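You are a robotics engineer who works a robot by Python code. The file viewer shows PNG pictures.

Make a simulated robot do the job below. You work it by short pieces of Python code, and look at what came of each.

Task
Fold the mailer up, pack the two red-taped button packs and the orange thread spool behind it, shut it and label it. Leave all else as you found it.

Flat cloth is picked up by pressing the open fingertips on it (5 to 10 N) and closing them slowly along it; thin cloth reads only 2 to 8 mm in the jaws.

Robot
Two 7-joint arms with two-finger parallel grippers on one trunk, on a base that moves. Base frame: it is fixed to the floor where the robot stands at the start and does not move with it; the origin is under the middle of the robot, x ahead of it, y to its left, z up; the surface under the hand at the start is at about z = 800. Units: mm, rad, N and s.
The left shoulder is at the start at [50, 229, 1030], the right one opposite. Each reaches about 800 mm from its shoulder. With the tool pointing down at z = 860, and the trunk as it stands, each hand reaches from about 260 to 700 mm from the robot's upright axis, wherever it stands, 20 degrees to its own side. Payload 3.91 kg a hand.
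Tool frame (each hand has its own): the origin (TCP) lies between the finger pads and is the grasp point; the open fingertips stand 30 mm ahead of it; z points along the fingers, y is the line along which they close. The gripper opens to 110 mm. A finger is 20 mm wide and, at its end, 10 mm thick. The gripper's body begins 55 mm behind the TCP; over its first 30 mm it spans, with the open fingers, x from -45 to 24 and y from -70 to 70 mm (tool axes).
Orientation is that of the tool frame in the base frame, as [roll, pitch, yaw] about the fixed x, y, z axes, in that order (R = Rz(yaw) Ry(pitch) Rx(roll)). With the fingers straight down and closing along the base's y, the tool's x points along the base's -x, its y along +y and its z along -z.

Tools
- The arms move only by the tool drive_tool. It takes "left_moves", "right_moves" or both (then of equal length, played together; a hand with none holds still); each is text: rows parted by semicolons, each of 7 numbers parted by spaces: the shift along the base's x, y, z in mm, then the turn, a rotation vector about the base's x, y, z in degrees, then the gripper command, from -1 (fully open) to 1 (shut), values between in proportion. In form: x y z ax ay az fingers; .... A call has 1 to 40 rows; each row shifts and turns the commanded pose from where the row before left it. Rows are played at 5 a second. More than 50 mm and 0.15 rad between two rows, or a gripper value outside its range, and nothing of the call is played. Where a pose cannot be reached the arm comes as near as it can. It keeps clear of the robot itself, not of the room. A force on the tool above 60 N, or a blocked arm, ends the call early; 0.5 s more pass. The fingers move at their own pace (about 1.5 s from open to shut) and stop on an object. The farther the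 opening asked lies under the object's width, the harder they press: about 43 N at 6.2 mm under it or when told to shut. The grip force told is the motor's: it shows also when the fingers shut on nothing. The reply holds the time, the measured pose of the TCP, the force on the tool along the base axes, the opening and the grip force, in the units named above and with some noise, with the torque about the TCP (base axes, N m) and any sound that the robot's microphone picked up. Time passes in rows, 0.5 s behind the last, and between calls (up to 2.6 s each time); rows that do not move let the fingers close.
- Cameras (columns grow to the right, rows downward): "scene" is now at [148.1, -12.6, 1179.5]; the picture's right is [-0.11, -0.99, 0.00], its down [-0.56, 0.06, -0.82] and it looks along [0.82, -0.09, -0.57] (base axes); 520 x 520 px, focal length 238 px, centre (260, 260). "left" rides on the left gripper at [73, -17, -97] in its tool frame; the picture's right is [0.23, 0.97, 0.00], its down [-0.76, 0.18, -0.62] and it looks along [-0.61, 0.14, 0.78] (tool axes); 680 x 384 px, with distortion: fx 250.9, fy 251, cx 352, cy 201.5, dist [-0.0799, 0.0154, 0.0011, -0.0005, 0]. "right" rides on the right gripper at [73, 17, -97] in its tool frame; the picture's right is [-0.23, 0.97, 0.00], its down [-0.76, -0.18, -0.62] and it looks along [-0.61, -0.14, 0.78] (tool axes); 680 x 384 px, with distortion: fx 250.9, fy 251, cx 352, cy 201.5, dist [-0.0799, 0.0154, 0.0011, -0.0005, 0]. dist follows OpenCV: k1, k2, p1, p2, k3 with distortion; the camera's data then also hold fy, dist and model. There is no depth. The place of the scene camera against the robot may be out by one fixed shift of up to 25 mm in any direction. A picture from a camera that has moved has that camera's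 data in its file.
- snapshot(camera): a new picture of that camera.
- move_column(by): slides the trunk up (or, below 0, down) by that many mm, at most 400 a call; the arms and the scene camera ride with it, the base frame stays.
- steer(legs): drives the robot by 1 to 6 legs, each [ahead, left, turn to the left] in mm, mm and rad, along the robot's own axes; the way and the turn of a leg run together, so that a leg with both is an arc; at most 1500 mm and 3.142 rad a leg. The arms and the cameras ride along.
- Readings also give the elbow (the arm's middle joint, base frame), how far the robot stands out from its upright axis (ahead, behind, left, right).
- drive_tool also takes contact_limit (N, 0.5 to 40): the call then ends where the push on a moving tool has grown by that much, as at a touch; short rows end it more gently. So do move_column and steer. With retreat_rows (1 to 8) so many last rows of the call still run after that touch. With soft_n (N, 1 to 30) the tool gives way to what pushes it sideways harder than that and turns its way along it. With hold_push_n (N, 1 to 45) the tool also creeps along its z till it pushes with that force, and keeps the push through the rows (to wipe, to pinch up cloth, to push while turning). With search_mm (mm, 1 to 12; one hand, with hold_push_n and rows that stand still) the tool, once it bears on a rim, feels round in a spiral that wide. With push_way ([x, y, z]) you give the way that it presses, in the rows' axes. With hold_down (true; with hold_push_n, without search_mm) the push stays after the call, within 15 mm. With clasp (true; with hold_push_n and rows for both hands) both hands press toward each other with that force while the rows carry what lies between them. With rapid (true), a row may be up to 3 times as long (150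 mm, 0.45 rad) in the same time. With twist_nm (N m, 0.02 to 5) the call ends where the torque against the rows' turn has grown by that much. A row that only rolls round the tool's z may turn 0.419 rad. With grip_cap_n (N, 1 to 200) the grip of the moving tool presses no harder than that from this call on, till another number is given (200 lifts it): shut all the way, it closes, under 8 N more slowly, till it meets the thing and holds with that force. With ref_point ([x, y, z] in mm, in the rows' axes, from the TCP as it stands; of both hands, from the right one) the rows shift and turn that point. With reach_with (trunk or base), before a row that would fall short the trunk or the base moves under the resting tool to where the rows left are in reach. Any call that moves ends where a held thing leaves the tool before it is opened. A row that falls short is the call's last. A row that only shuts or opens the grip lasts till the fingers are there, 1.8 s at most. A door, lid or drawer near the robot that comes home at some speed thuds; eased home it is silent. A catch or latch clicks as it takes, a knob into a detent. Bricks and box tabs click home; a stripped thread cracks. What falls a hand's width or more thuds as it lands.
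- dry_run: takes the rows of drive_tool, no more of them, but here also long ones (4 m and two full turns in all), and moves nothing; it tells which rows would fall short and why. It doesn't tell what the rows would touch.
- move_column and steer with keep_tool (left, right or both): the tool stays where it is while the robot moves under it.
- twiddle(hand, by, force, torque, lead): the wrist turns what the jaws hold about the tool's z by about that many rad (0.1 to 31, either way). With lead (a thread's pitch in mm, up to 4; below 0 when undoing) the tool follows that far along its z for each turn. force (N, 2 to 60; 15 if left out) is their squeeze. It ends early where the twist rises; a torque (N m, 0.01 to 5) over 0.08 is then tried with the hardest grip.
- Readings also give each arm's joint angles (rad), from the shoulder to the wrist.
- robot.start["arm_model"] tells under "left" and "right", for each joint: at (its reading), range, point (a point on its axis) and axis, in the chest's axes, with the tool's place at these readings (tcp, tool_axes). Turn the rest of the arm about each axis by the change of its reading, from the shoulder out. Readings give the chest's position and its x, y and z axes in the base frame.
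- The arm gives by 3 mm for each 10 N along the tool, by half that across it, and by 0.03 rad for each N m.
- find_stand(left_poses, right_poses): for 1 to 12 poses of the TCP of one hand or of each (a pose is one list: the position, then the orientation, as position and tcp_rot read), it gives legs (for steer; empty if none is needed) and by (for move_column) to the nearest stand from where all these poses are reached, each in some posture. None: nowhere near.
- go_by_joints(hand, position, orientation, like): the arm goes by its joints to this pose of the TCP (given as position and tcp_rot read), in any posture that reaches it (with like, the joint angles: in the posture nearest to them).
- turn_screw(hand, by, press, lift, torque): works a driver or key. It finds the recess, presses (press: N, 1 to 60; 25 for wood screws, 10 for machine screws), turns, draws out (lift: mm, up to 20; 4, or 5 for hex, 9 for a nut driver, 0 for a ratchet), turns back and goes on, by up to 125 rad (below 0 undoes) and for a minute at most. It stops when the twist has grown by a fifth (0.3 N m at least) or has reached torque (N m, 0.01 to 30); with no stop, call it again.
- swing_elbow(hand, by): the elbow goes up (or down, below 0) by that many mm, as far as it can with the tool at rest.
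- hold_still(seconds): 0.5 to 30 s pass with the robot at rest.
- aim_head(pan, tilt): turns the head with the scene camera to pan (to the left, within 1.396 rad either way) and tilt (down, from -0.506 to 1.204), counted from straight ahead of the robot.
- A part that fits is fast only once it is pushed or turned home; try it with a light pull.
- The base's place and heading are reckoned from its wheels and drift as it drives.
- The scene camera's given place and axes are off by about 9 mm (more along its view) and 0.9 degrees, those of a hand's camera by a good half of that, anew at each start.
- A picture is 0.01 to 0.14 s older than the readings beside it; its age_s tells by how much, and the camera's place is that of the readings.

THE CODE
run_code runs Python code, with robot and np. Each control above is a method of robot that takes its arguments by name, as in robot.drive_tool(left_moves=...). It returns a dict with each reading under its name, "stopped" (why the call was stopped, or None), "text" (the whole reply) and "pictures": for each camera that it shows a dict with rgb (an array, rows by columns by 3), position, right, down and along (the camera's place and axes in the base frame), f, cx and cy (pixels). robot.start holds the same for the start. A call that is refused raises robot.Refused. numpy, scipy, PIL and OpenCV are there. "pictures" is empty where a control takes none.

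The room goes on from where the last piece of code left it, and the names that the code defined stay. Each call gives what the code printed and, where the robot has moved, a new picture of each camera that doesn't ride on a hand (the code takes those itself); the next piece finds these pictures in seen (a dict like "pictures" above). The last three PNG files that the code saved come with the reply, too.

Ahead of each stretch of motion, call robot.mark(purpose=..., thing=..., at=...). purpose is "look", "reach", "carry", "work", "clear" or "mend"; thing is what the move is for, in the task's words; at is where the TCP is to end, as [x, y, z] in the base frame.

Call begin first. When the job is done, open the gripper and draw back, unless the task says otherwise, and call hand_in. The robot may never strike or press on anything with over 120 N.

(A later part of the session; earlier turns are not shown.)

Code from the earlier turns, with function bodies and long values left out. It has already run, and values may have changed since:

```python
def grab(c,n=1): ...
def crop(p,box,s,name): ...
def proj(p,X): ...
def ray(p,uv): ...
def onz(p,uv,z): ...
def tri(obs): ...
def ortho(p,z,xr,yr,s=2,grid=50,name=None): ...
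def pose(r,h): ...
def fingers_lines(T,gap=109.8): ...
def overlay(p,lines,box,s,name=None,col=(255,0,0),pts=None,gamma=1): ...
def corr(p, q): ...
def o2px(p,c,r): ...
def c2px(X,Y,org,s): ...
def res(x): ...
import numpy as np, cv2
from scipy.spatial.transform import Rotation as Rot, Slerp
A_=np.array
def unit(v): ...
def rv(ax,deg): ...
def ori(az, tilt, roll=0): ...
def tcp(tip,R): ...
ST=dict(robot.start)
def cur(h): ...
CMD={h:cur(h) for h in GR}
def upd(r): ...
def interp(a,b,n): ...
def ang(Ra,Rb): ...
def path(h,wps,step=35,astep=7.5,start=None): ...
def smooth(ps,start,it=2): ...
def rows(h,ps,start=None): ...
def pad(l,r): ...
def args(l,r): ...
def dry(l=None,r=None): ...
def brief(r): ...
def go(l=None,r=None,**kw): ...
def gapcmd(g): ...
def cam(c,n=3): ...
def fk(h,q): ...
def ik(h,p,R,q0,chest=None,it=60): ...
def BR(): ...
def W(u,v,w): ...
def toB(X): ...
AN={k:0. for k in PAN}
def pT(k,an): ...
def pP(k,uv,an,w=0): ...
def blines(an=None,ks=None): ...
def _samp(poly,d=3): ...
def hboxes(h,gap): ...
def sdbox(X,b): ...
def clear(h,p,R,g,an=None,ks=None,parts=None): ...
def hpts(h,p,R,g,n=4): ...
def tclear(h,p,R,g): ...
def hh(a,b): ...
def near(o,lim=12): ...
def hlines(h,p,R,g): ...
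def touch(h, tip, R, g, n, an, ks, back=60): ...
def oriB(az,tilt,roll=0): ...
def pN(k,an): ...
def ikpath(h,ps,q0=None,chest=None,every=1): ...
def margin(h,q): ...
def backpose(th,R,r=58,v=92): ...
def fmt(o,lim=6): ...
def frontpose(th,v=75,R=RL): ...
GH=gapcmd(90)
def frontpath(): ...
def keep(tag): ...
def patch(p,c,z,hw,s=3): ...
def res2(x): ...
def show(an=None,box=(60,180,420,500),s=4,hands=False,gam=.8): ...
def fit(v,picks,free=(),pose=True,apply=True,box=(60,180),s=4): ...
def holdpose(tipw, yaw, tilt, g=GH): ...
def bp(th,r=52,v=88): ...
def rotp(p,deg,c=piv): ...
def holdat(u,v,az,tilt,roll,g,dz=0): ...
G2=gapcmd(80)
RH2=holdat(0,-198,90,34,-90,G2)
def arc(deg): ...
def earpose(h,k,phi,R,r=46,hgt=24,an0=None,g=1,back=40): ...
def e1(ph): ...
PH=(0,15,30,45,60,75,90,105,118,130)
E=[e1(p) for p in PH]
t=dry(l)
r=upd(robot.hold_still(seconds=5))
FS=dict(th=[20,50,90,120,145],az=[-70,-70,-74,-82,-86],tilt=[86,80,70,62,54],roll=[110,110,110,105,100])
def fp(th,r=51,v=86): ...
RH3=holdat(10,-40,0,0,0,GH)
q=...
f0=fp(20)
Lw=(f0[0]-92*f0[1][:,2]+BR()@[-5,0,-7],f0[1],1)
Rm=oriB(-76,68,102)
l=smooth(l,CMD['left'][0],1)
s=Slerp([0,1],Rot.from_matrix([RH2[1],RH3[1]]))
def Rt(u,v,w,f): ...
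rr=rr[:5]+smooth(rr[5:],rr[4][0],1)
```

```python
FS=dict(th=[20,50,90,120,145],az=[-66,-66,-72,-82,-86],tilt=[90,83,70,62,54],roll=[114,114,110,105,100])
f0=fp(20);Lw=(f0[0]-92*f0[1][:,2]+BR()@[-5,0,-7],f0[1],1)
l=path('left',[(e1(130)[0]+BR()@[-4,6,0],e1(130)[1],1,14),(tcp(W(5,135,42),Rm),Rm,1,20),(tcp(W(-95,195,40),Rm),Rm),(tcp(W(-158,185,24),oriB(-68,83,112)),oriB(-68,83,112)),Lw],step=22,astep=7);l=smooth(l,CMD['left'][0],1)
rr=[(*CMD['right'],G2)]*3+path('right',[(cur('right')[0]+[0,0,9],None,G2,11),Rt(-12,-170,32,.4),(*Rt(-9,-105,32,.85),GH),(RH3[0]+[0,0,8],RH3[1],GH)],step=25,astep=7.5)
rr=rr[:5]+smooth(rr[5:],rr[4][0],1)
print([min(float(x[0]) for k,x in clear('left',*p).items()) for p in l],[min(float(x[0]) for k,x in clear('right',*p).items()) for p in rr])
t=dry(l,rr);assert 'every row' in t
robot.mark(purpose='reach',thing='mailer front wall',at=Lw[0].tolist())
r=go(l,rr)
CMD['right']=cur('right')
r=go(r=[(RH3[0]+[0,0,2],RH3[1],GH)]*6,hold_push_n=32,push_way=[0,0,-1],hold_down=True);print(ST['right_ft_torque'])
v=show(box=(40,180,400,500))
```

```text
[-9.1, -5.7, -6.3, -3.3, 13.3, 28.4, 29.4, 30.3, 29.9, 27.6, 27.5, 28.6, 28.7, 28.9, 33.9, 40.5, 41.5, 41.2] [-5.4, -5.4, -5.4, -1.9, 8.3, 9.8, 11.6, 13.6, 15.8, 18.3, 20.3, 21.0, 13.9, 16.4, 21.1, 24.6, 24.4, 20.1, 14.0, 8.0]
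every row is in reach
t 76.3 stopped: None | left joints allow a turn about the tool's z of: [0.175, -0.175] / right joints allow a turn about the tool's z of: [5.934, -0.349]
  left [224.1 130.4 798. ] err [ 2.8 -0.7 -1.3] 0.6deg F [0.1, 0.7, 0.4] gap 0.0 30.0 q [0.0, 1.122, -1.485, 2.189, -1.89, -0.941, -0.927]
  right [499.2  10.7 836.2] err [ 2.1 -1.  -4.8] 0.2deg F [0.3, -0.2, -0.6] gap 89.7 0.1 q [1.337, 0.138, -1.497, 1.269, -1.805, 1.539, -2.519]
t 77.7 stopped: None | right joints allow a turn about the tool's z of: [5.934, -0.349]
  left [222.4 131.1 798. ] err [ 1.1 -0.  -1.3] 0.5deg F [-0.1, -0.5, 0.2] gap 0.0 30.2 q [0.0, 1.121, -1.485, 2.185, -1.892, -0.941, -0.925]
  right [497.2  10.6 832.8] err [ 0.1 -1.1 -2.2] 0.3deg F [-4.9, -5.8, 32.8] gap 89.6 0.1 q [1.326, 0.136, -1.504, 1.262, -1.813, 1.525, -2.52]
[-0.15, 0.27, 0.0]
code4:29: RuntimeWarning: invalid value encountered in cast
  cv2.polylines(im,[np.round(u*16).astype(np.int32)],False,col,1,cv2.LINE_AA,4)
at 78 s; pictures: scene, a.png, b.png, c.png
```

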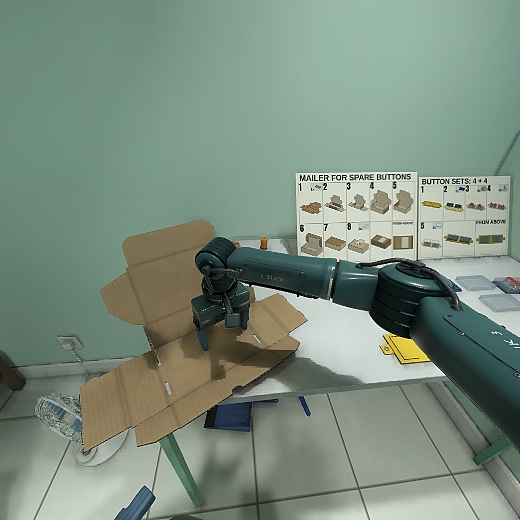

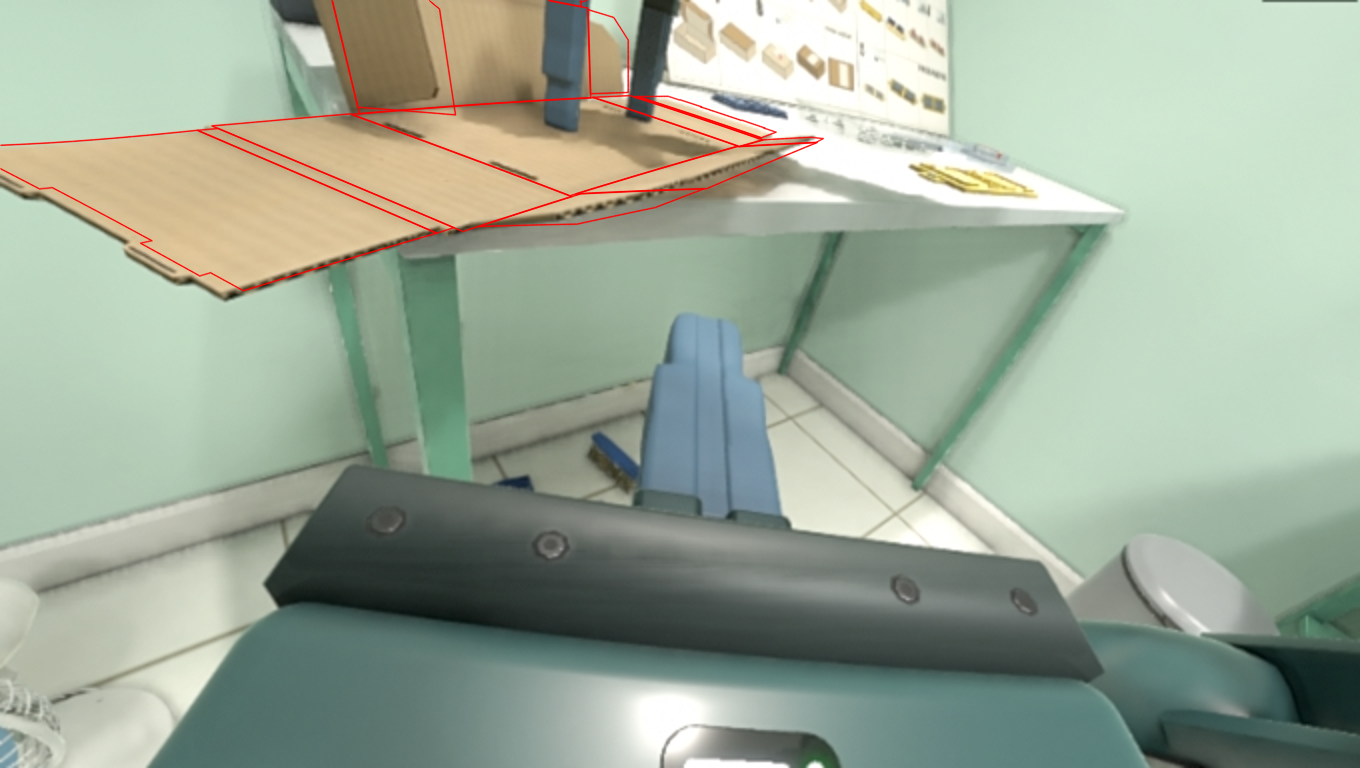

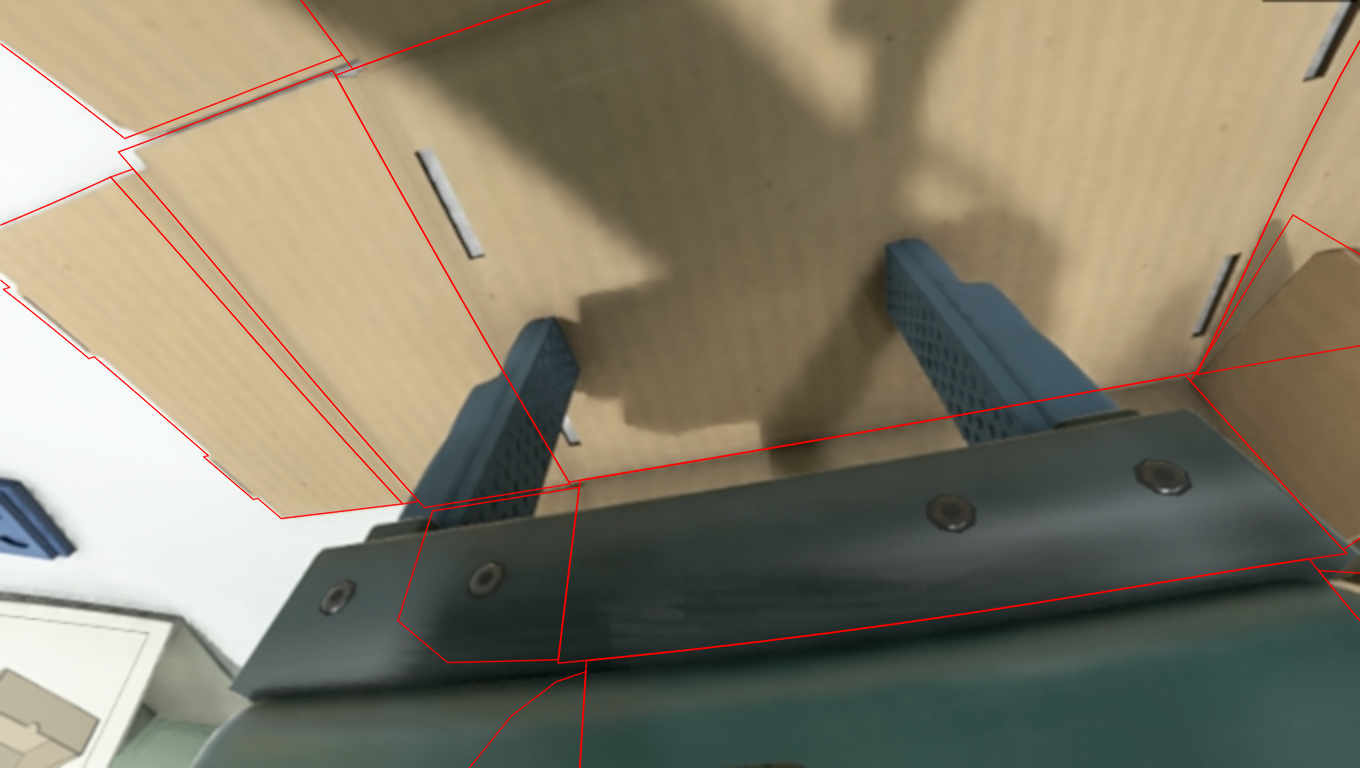

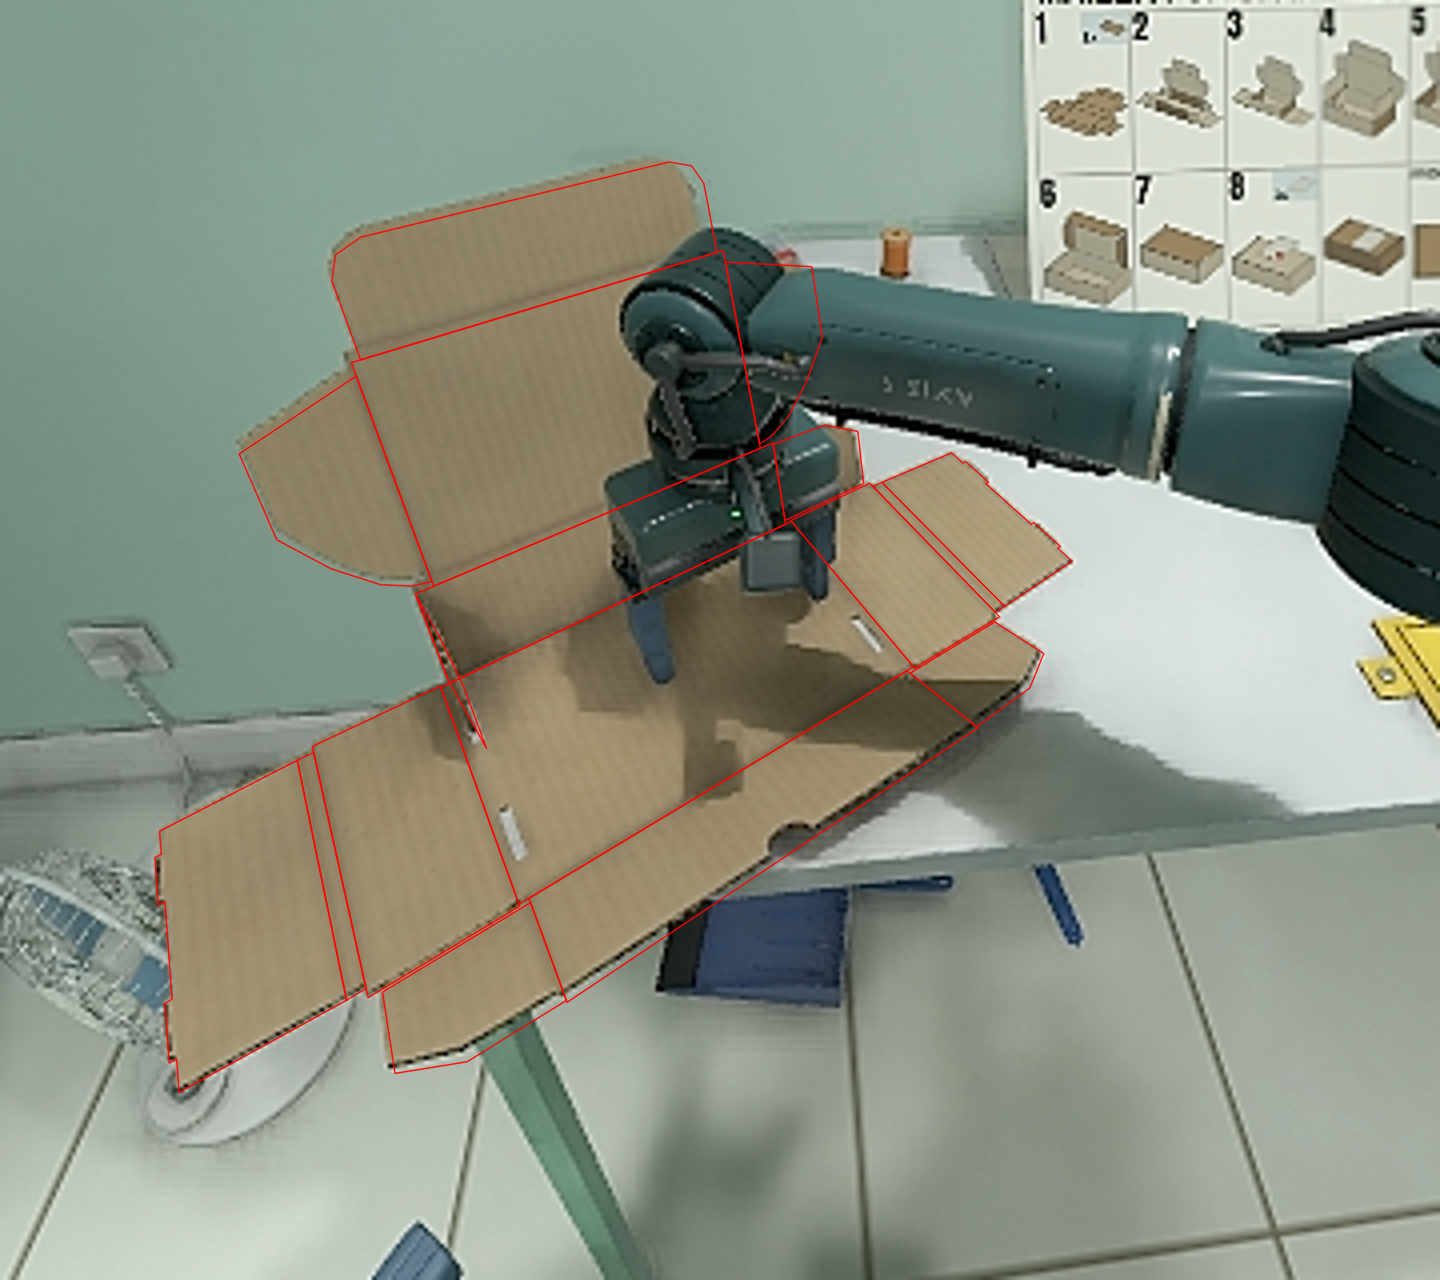

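```python
AN['beL']=85;AN['back']=76
fit(v,[('S','base',(-35,101.3),(512,833)),('S','base',(-35,-101.3),(867,634)),('S','wingL',(233,150.4),(237,441)),('S','lid',(259.2,96.3),(347,354)),('R','base',(-35,-101.3),(450,205)),('R','base',(35,101.3),(1217,296)),('R','inR',(61,-238.3),(281,517)),('S','feL',(-112,167),(390,1066)),('S','front',(-118,0),(792,824)),('L','beL',(70,167),(438,96)),('R','beL',(70,167),(1316,248)),('L','base',(35,101.3),(404,130)),('L','base',(-35,101.3),(513,171)),('L','inL',(-61,238.3),(228,295))],free=['back','lid','front','beL'],box=(40,180))
AN['front']=22
f0=fp(22)
l=path('left',[(f0[0]+[0,0,-5],f0[1],1,25)]+[fp(t) for t in (32,45,60,75,90,105,118,128,136)],step=15,astep=6)
t=dry(l);assert 'every row' in t
robot.mark(purpose='work',thing='mailer front wall',at=l[-1][0].tolist())
r=go(l+[l[-1]]*2);print(A_(r['left_ft_force'])@BR())
v=show({'front':136},box=(40,180,400,500))
```

```text
fit [469.     43.868  28.475  71.414   3.153  23.541  96.295] res [-1.  -0.2 -0.7  0.1 -0.8  0.7 -1.1 -0.3 -1.1  0.2 -1.1  0.1  0.3  1.1 -2.9 -0.  -6.2  1.1  5.3 -2.3  0.1 -0.8  1.1 -1.8  2.5 -1.6 -0.2 -4.2]
every row is in reach
t 81.6 stopped: None | left joints allow a turn about the tool's z of: [1.745, -6.283]
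  left [377.3 120.7 869.4] err [-1.8 -0.7  5.9] 0.7deg F [-4.0, -2.5, -0.4] gap 0.0 29.9 q [1.262, 1.206, -1.817, 2.314, 0.565, -0.325, -2.384]
  right [497.4  11.9 833.8] err [0.2 1.3 1. ] 0.6deg F [-1.3, -3.5, 30.5] gap 89.6 0.1 q [1.326, 0.134, -1.503, 1.262, -1.815, 1.524, -2.508]
[-4.708 -0.29  -0.4  ]
at 82 s; pictures: scene, a.png, b.png, c.png
```

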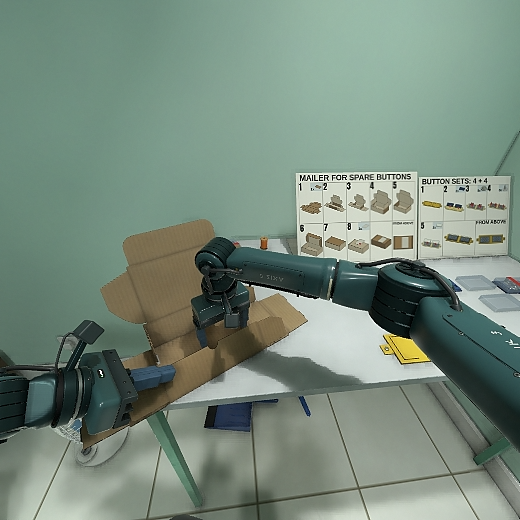

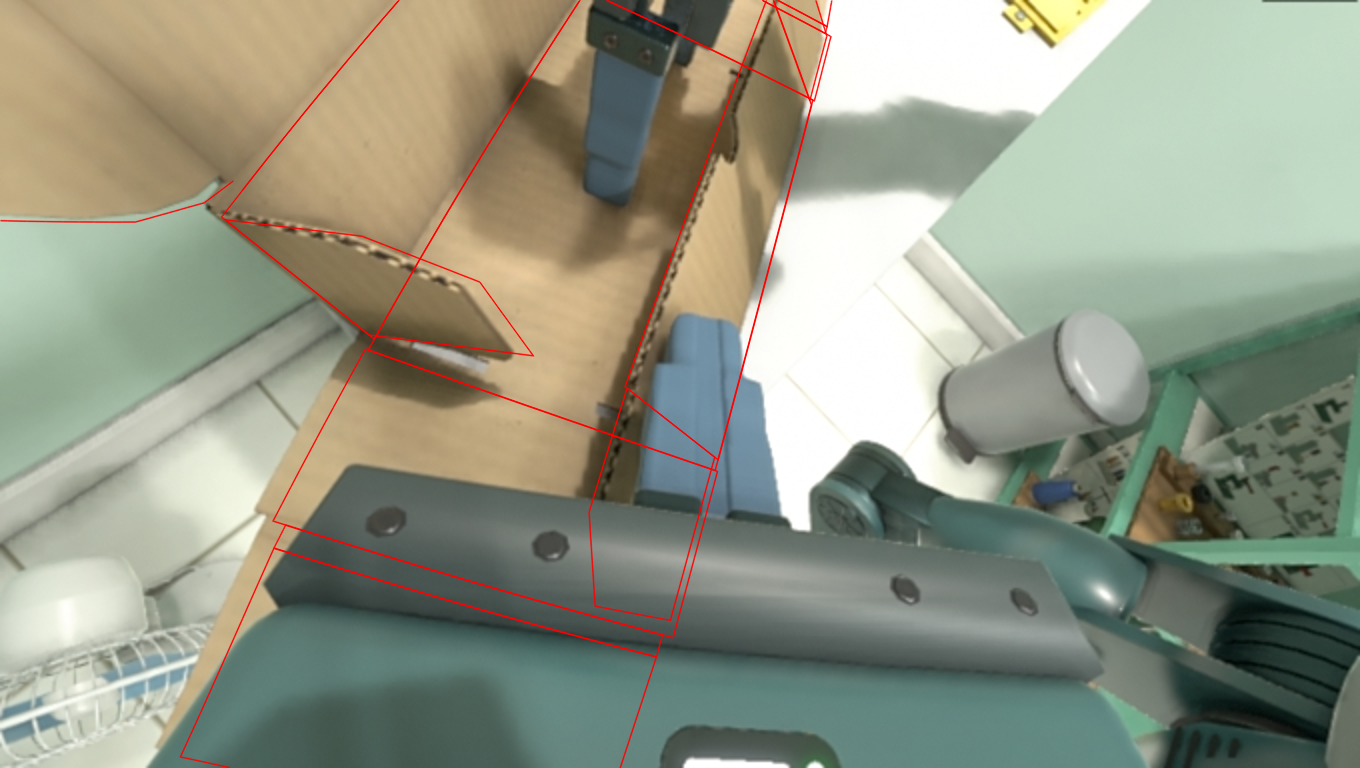

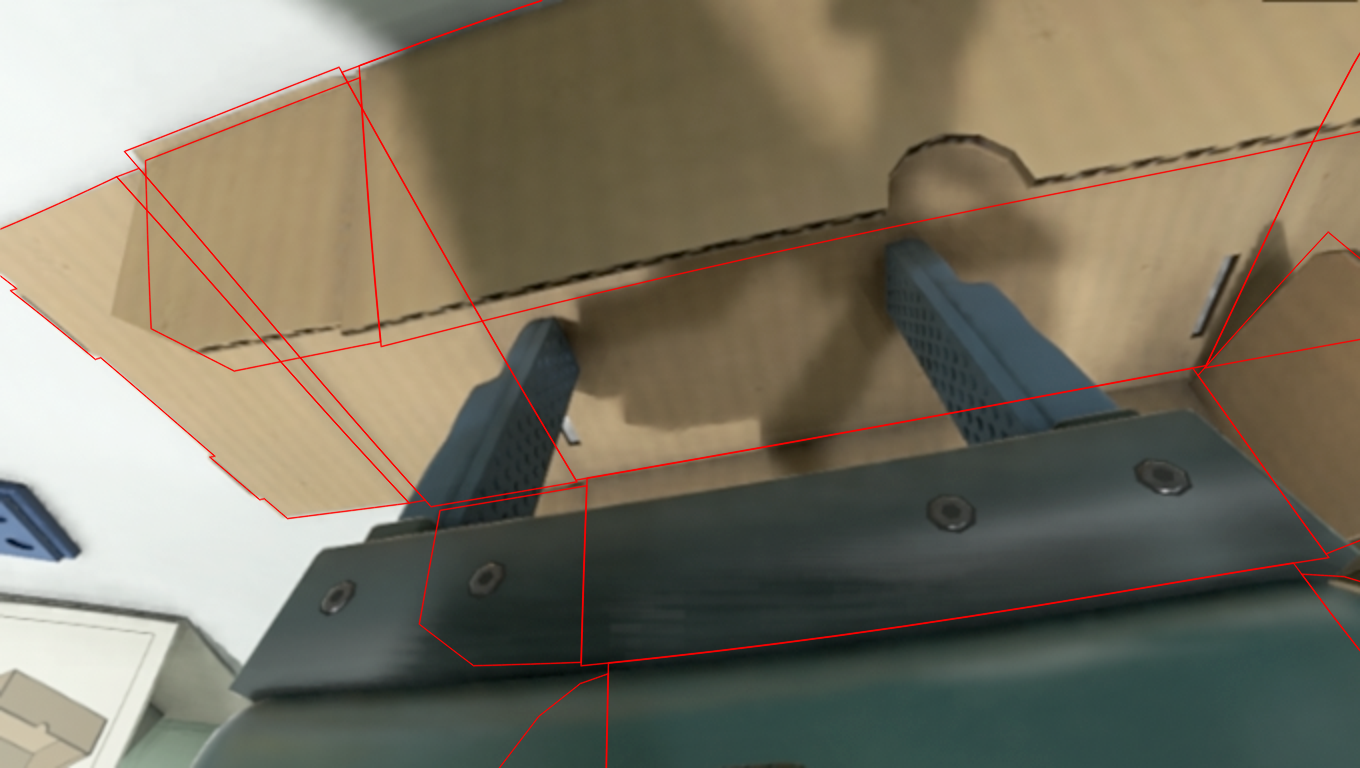

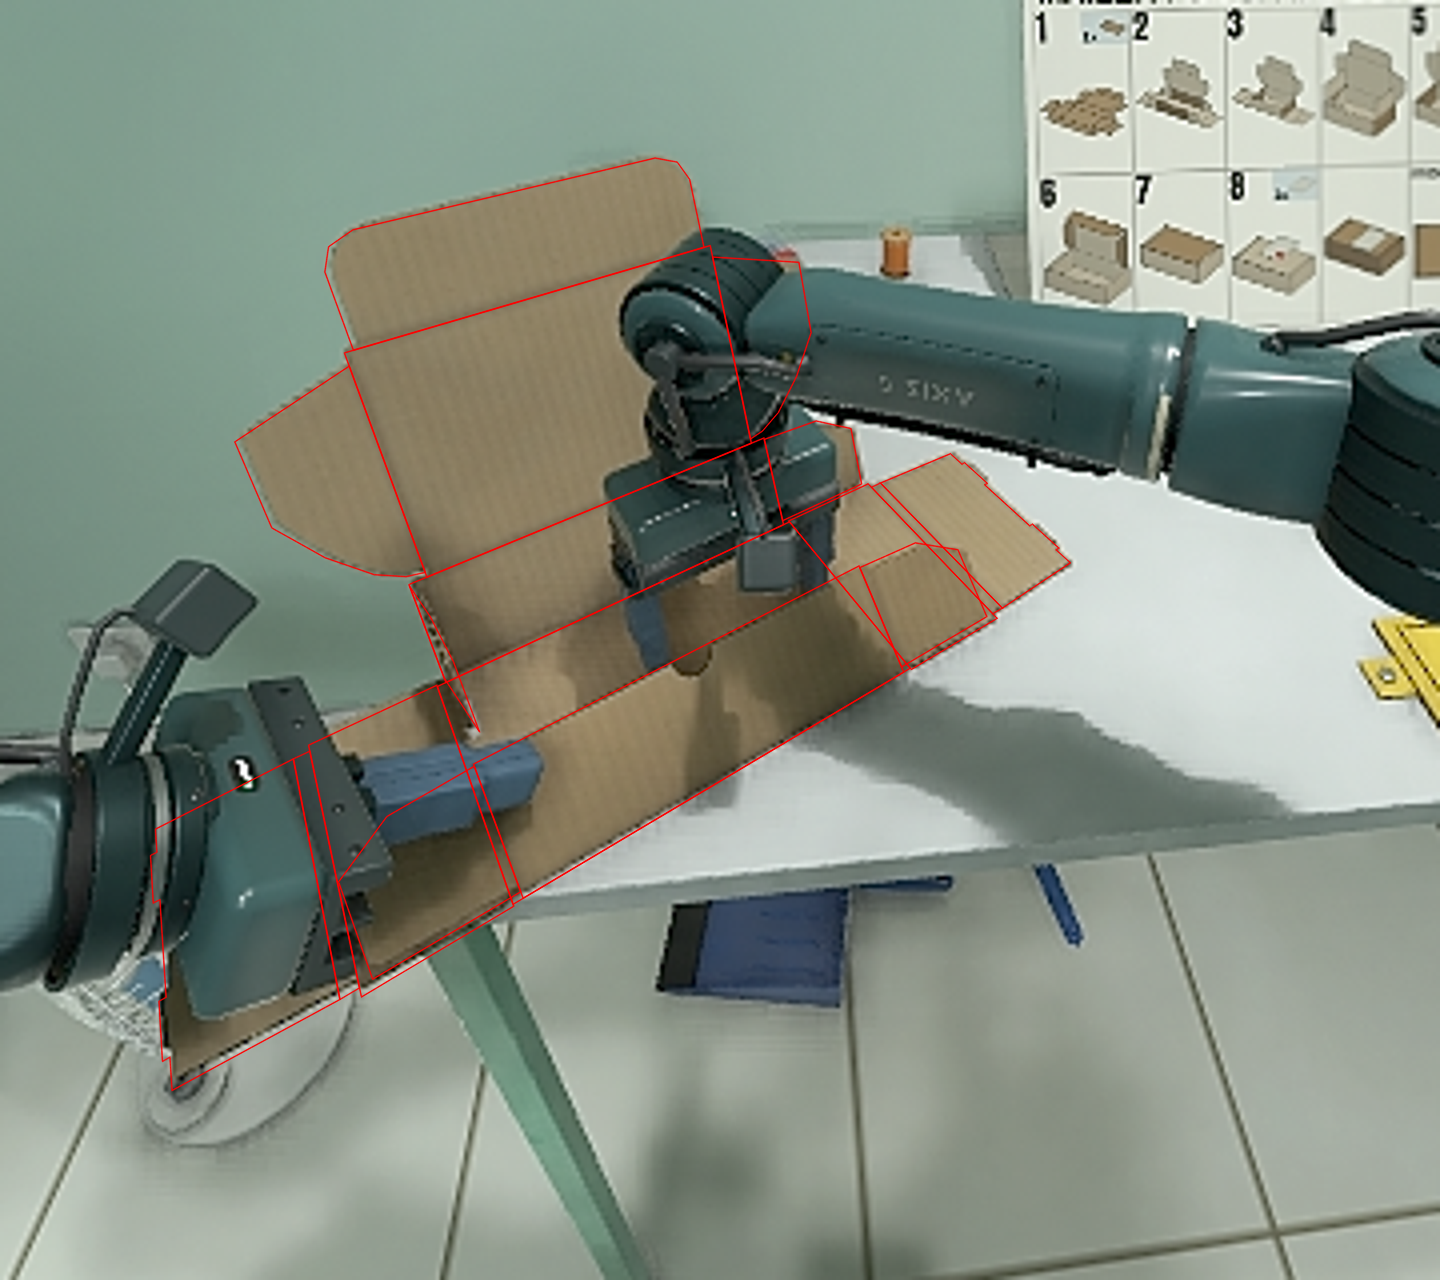

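```python
l=[fp(t,r=49) for t in (142,147,152,157)]
print([np.round(toB(p[0]+30*p[1][:,2]),1) for p in l],fmt(clear('left',*l[-1],{'front':157}),10),fmt(clear('right',*cur('right'),GH,{'front':157}),15))
r=go(l,contact_limit=6);print(A_(r['left_ft_force'])@BR(),toB(cur('left')[0]+30*cur('left')[1][:,2]))
for th in (135,140,145,150): print(th,fmt(clear('left',*cur('left'),1,{'front':th},ks=['front'])))
v=show({'front':140},box=(40,180,400,500))
```

```text
[array([-36.5,  86. ,  41.1]), array([-32.9,  86. ,  38.1]), array([-29.3,  86. ,  34.3]), array([-26.6,  86. ,  31.2])] {'front': (0.1, 'tip-'), 'feL': (6.8, 'tip-')} {'base': (0.7, 'tip+'), 'front': (6.9, 'fin-'), 'feR': (8.2, 'fin-'), 'sideR': (11.7, 'tip-')}
t 82.8 stopped: stopped in row 4 (left hand): the force on the tool changed by as much as was asked; the commanded pose now lies on the row's line, as far along as the tool got | left joints allow a turn about the tool's z of: [1.745, -6.283] / stopped in row 4 (left hand): the force on the tool changed by as much as was asked; the commanded pose now lies on the row's line, as far along as the tool got
  left [382.5 121.  866.1] err [-9.1 -6.3 15.8] 0.8deg F [-2.9, 1.1, 0.2] gap 0.0 30.7 q [1.386, 1.178, -1.918, 2.288, 0.717, -0.326, -2.501]
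  right [497.4  11.9 833.8] err [0.2 1.3 1. ] 0.6deg F [-0.2, -3.8, 31.3] gap 89.6 0.0 q [1.326, 0.134, -1.503, 1.262, -1.815, 1.524, -2.508]
[-2.025  2.35   0.2  ] [-37.929  84.685  47.137]
135 {'front': (-0.4, 'tip-')}
140 {'front': (3.9, 'tip-')}
145 {}
150 {}
at 83 s; pictures: scene, a.png, b.png, c.png
```

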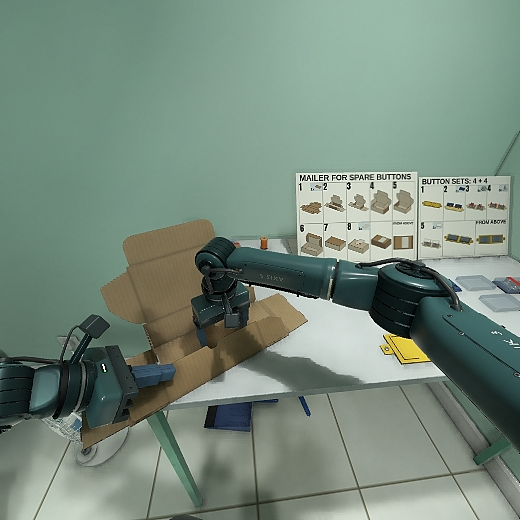

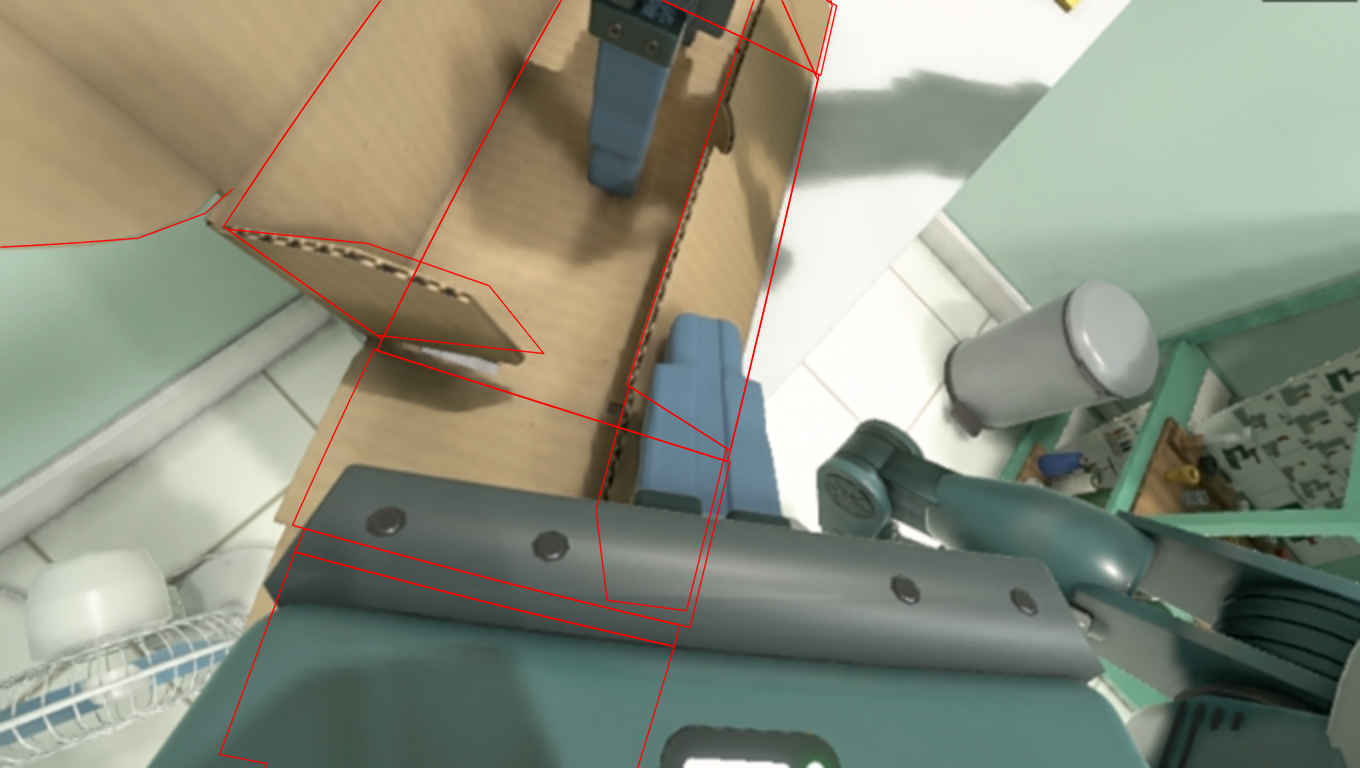

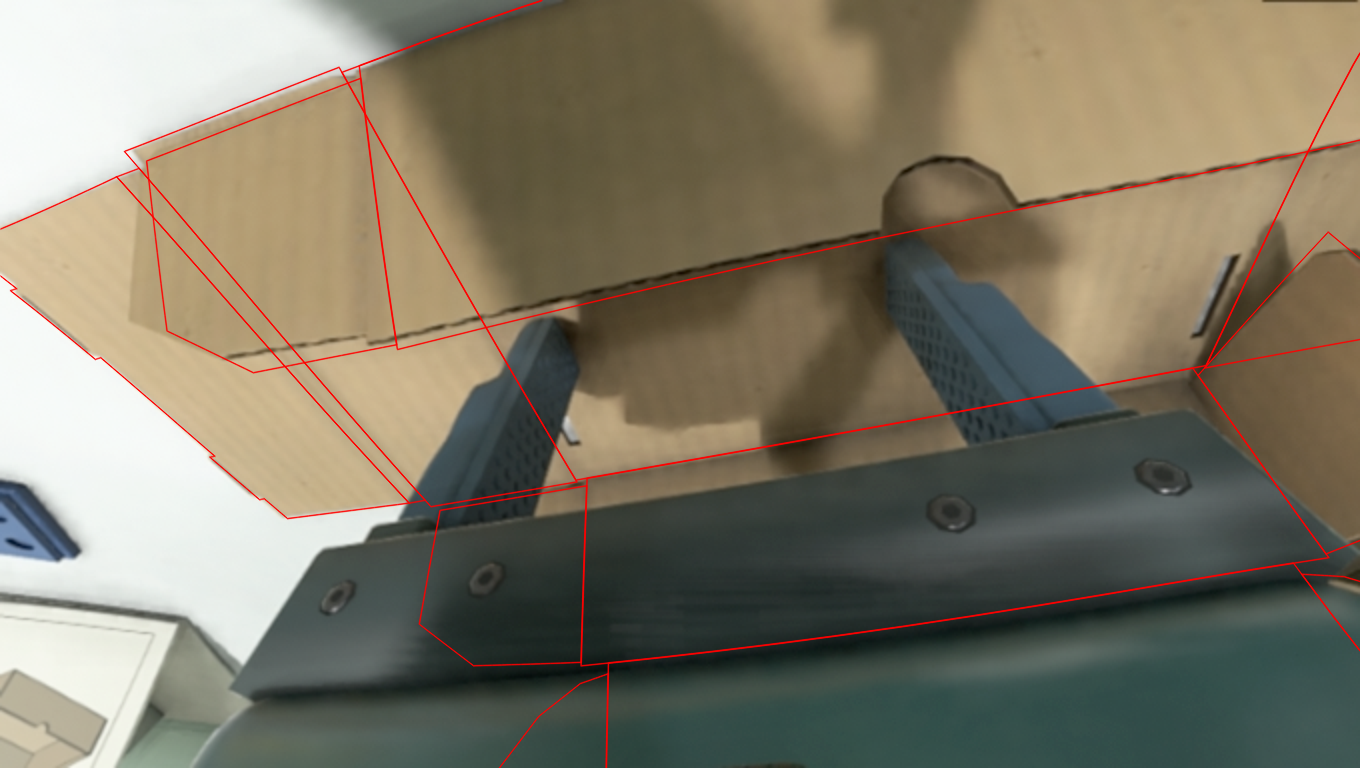

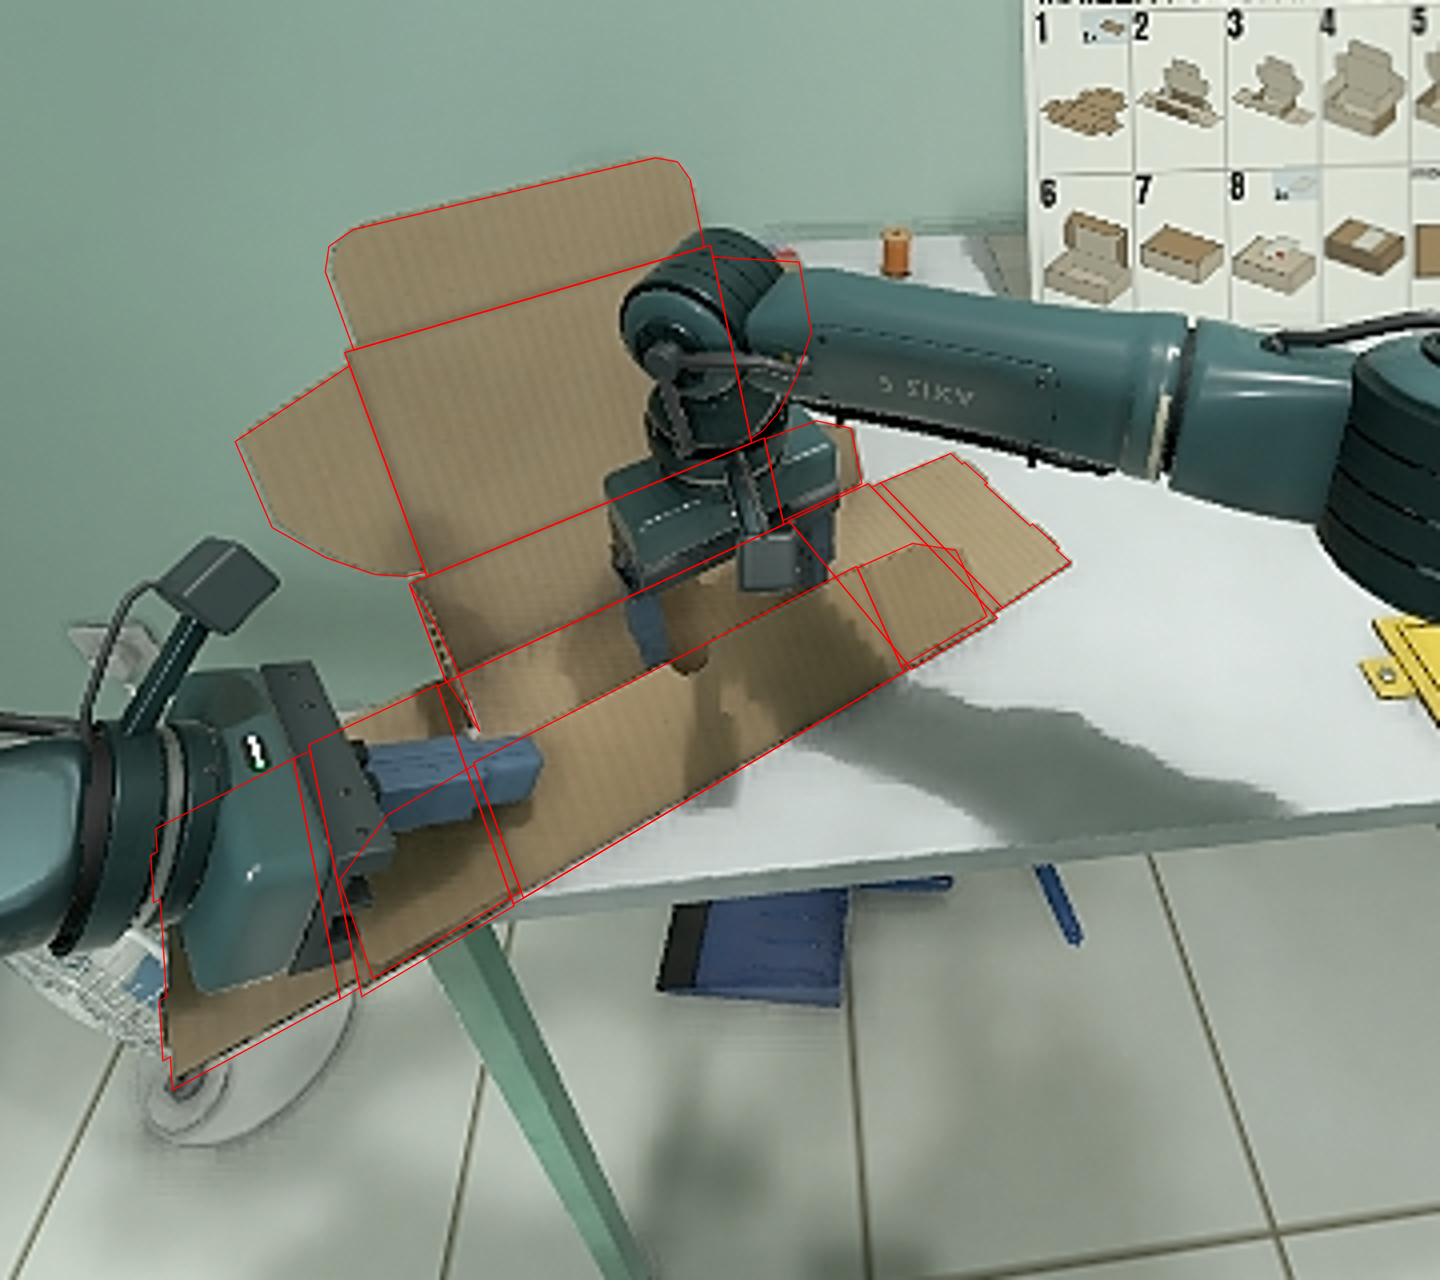

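```python
r=upd(robot.hold_still(seconds=10))
AN.update(front=78,beL=92,back=72,lid=2)
E2=dict(ph=[0,45,90,140,160],az=[-66,-76,-88,-98,-100],tilt=[68,66,64,62,60],roll=[112,108,98,88,86],r=[44,46,47,48,48])
def e2(ph,hgt=23):
    R=oriB(*[np.interp(ph,E2['ph'],E2[k]) for k in('az','tilt','roll')]);return earpose('left','feL',ph,R,r=np.interp(ph,E2['ph'],E2['r']),hgt=hgt)
for ph in (0,30,60,90,120,140,158):
    p=e2(ph);print(ph,np.round(toB(p[0]+30*p[1][:,2])),fmt(clear('left',*p,{'feL':ph}),14),hh(p,RH3))
p0=e2(0)
l=path('left',[fp(t) for t in (120,102,84)]+[(fp(70)[0]+BR()@[-4,16,-4],fp(70)[1],1,20),(p0[0]+BR()@[-12,0,0],p0[1],1,20)],step=16,astep=6)
t=dry(l);assert 'every row' in t
robot.mark(purpose='reach',thing='mailer front left ear',at=l[-1][0].tolist())
r=go(l)
v=show(box=(40,180,400,500))
```

```text
0 [-85. 149.  20.] {'feL': (0.0, 'tip-'), 'sideL': (12.6, 'tip-')} 149.3
30 [-60. 151.  25.] {'feL': (0.0, 'tip-')} 139.3
60 [-37. 137.  30.] {'feL': (0.1, 'tip-')} 118.0
90 [-26. 112.  32.] {'feL': (-0.0, 'tip+')} 89.8
120 [-27.  89.  32.] {'feL': (0.1, 'tip+')} 66.3
140 [-35.  74.  31.] {'feL': (-0.0, 'tip+')} 54.4
158 [-45.  64.  28.] {'feL': (0.0, 'tip+')} 51.3
every row is in reach
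t 96.1 stopped: None | left joints allow a turn about the tool's z of: [1.571, -6.283]
  left [294.8 149.6 828.3] err [ 3.9  3.6 -4.4] 0.5deg F [-0.7, 0.5, -0.6] gap 0.0 29.9 q [0.208, 1.299, -1.299, 2.47, -0.857, -0.623, -1.576]
  right [497.6  12.1 833.8] err [0.4 1.5 1. ] 0.5deg F [-0.8, -2.8, 30.6] gap 89.6 0.0 q [1.326, 0.134, -1.503, 1.262, -1.815, 1.524, -2.51]
at 96 s; pictures: scene, a.png, b.png, c.png
```

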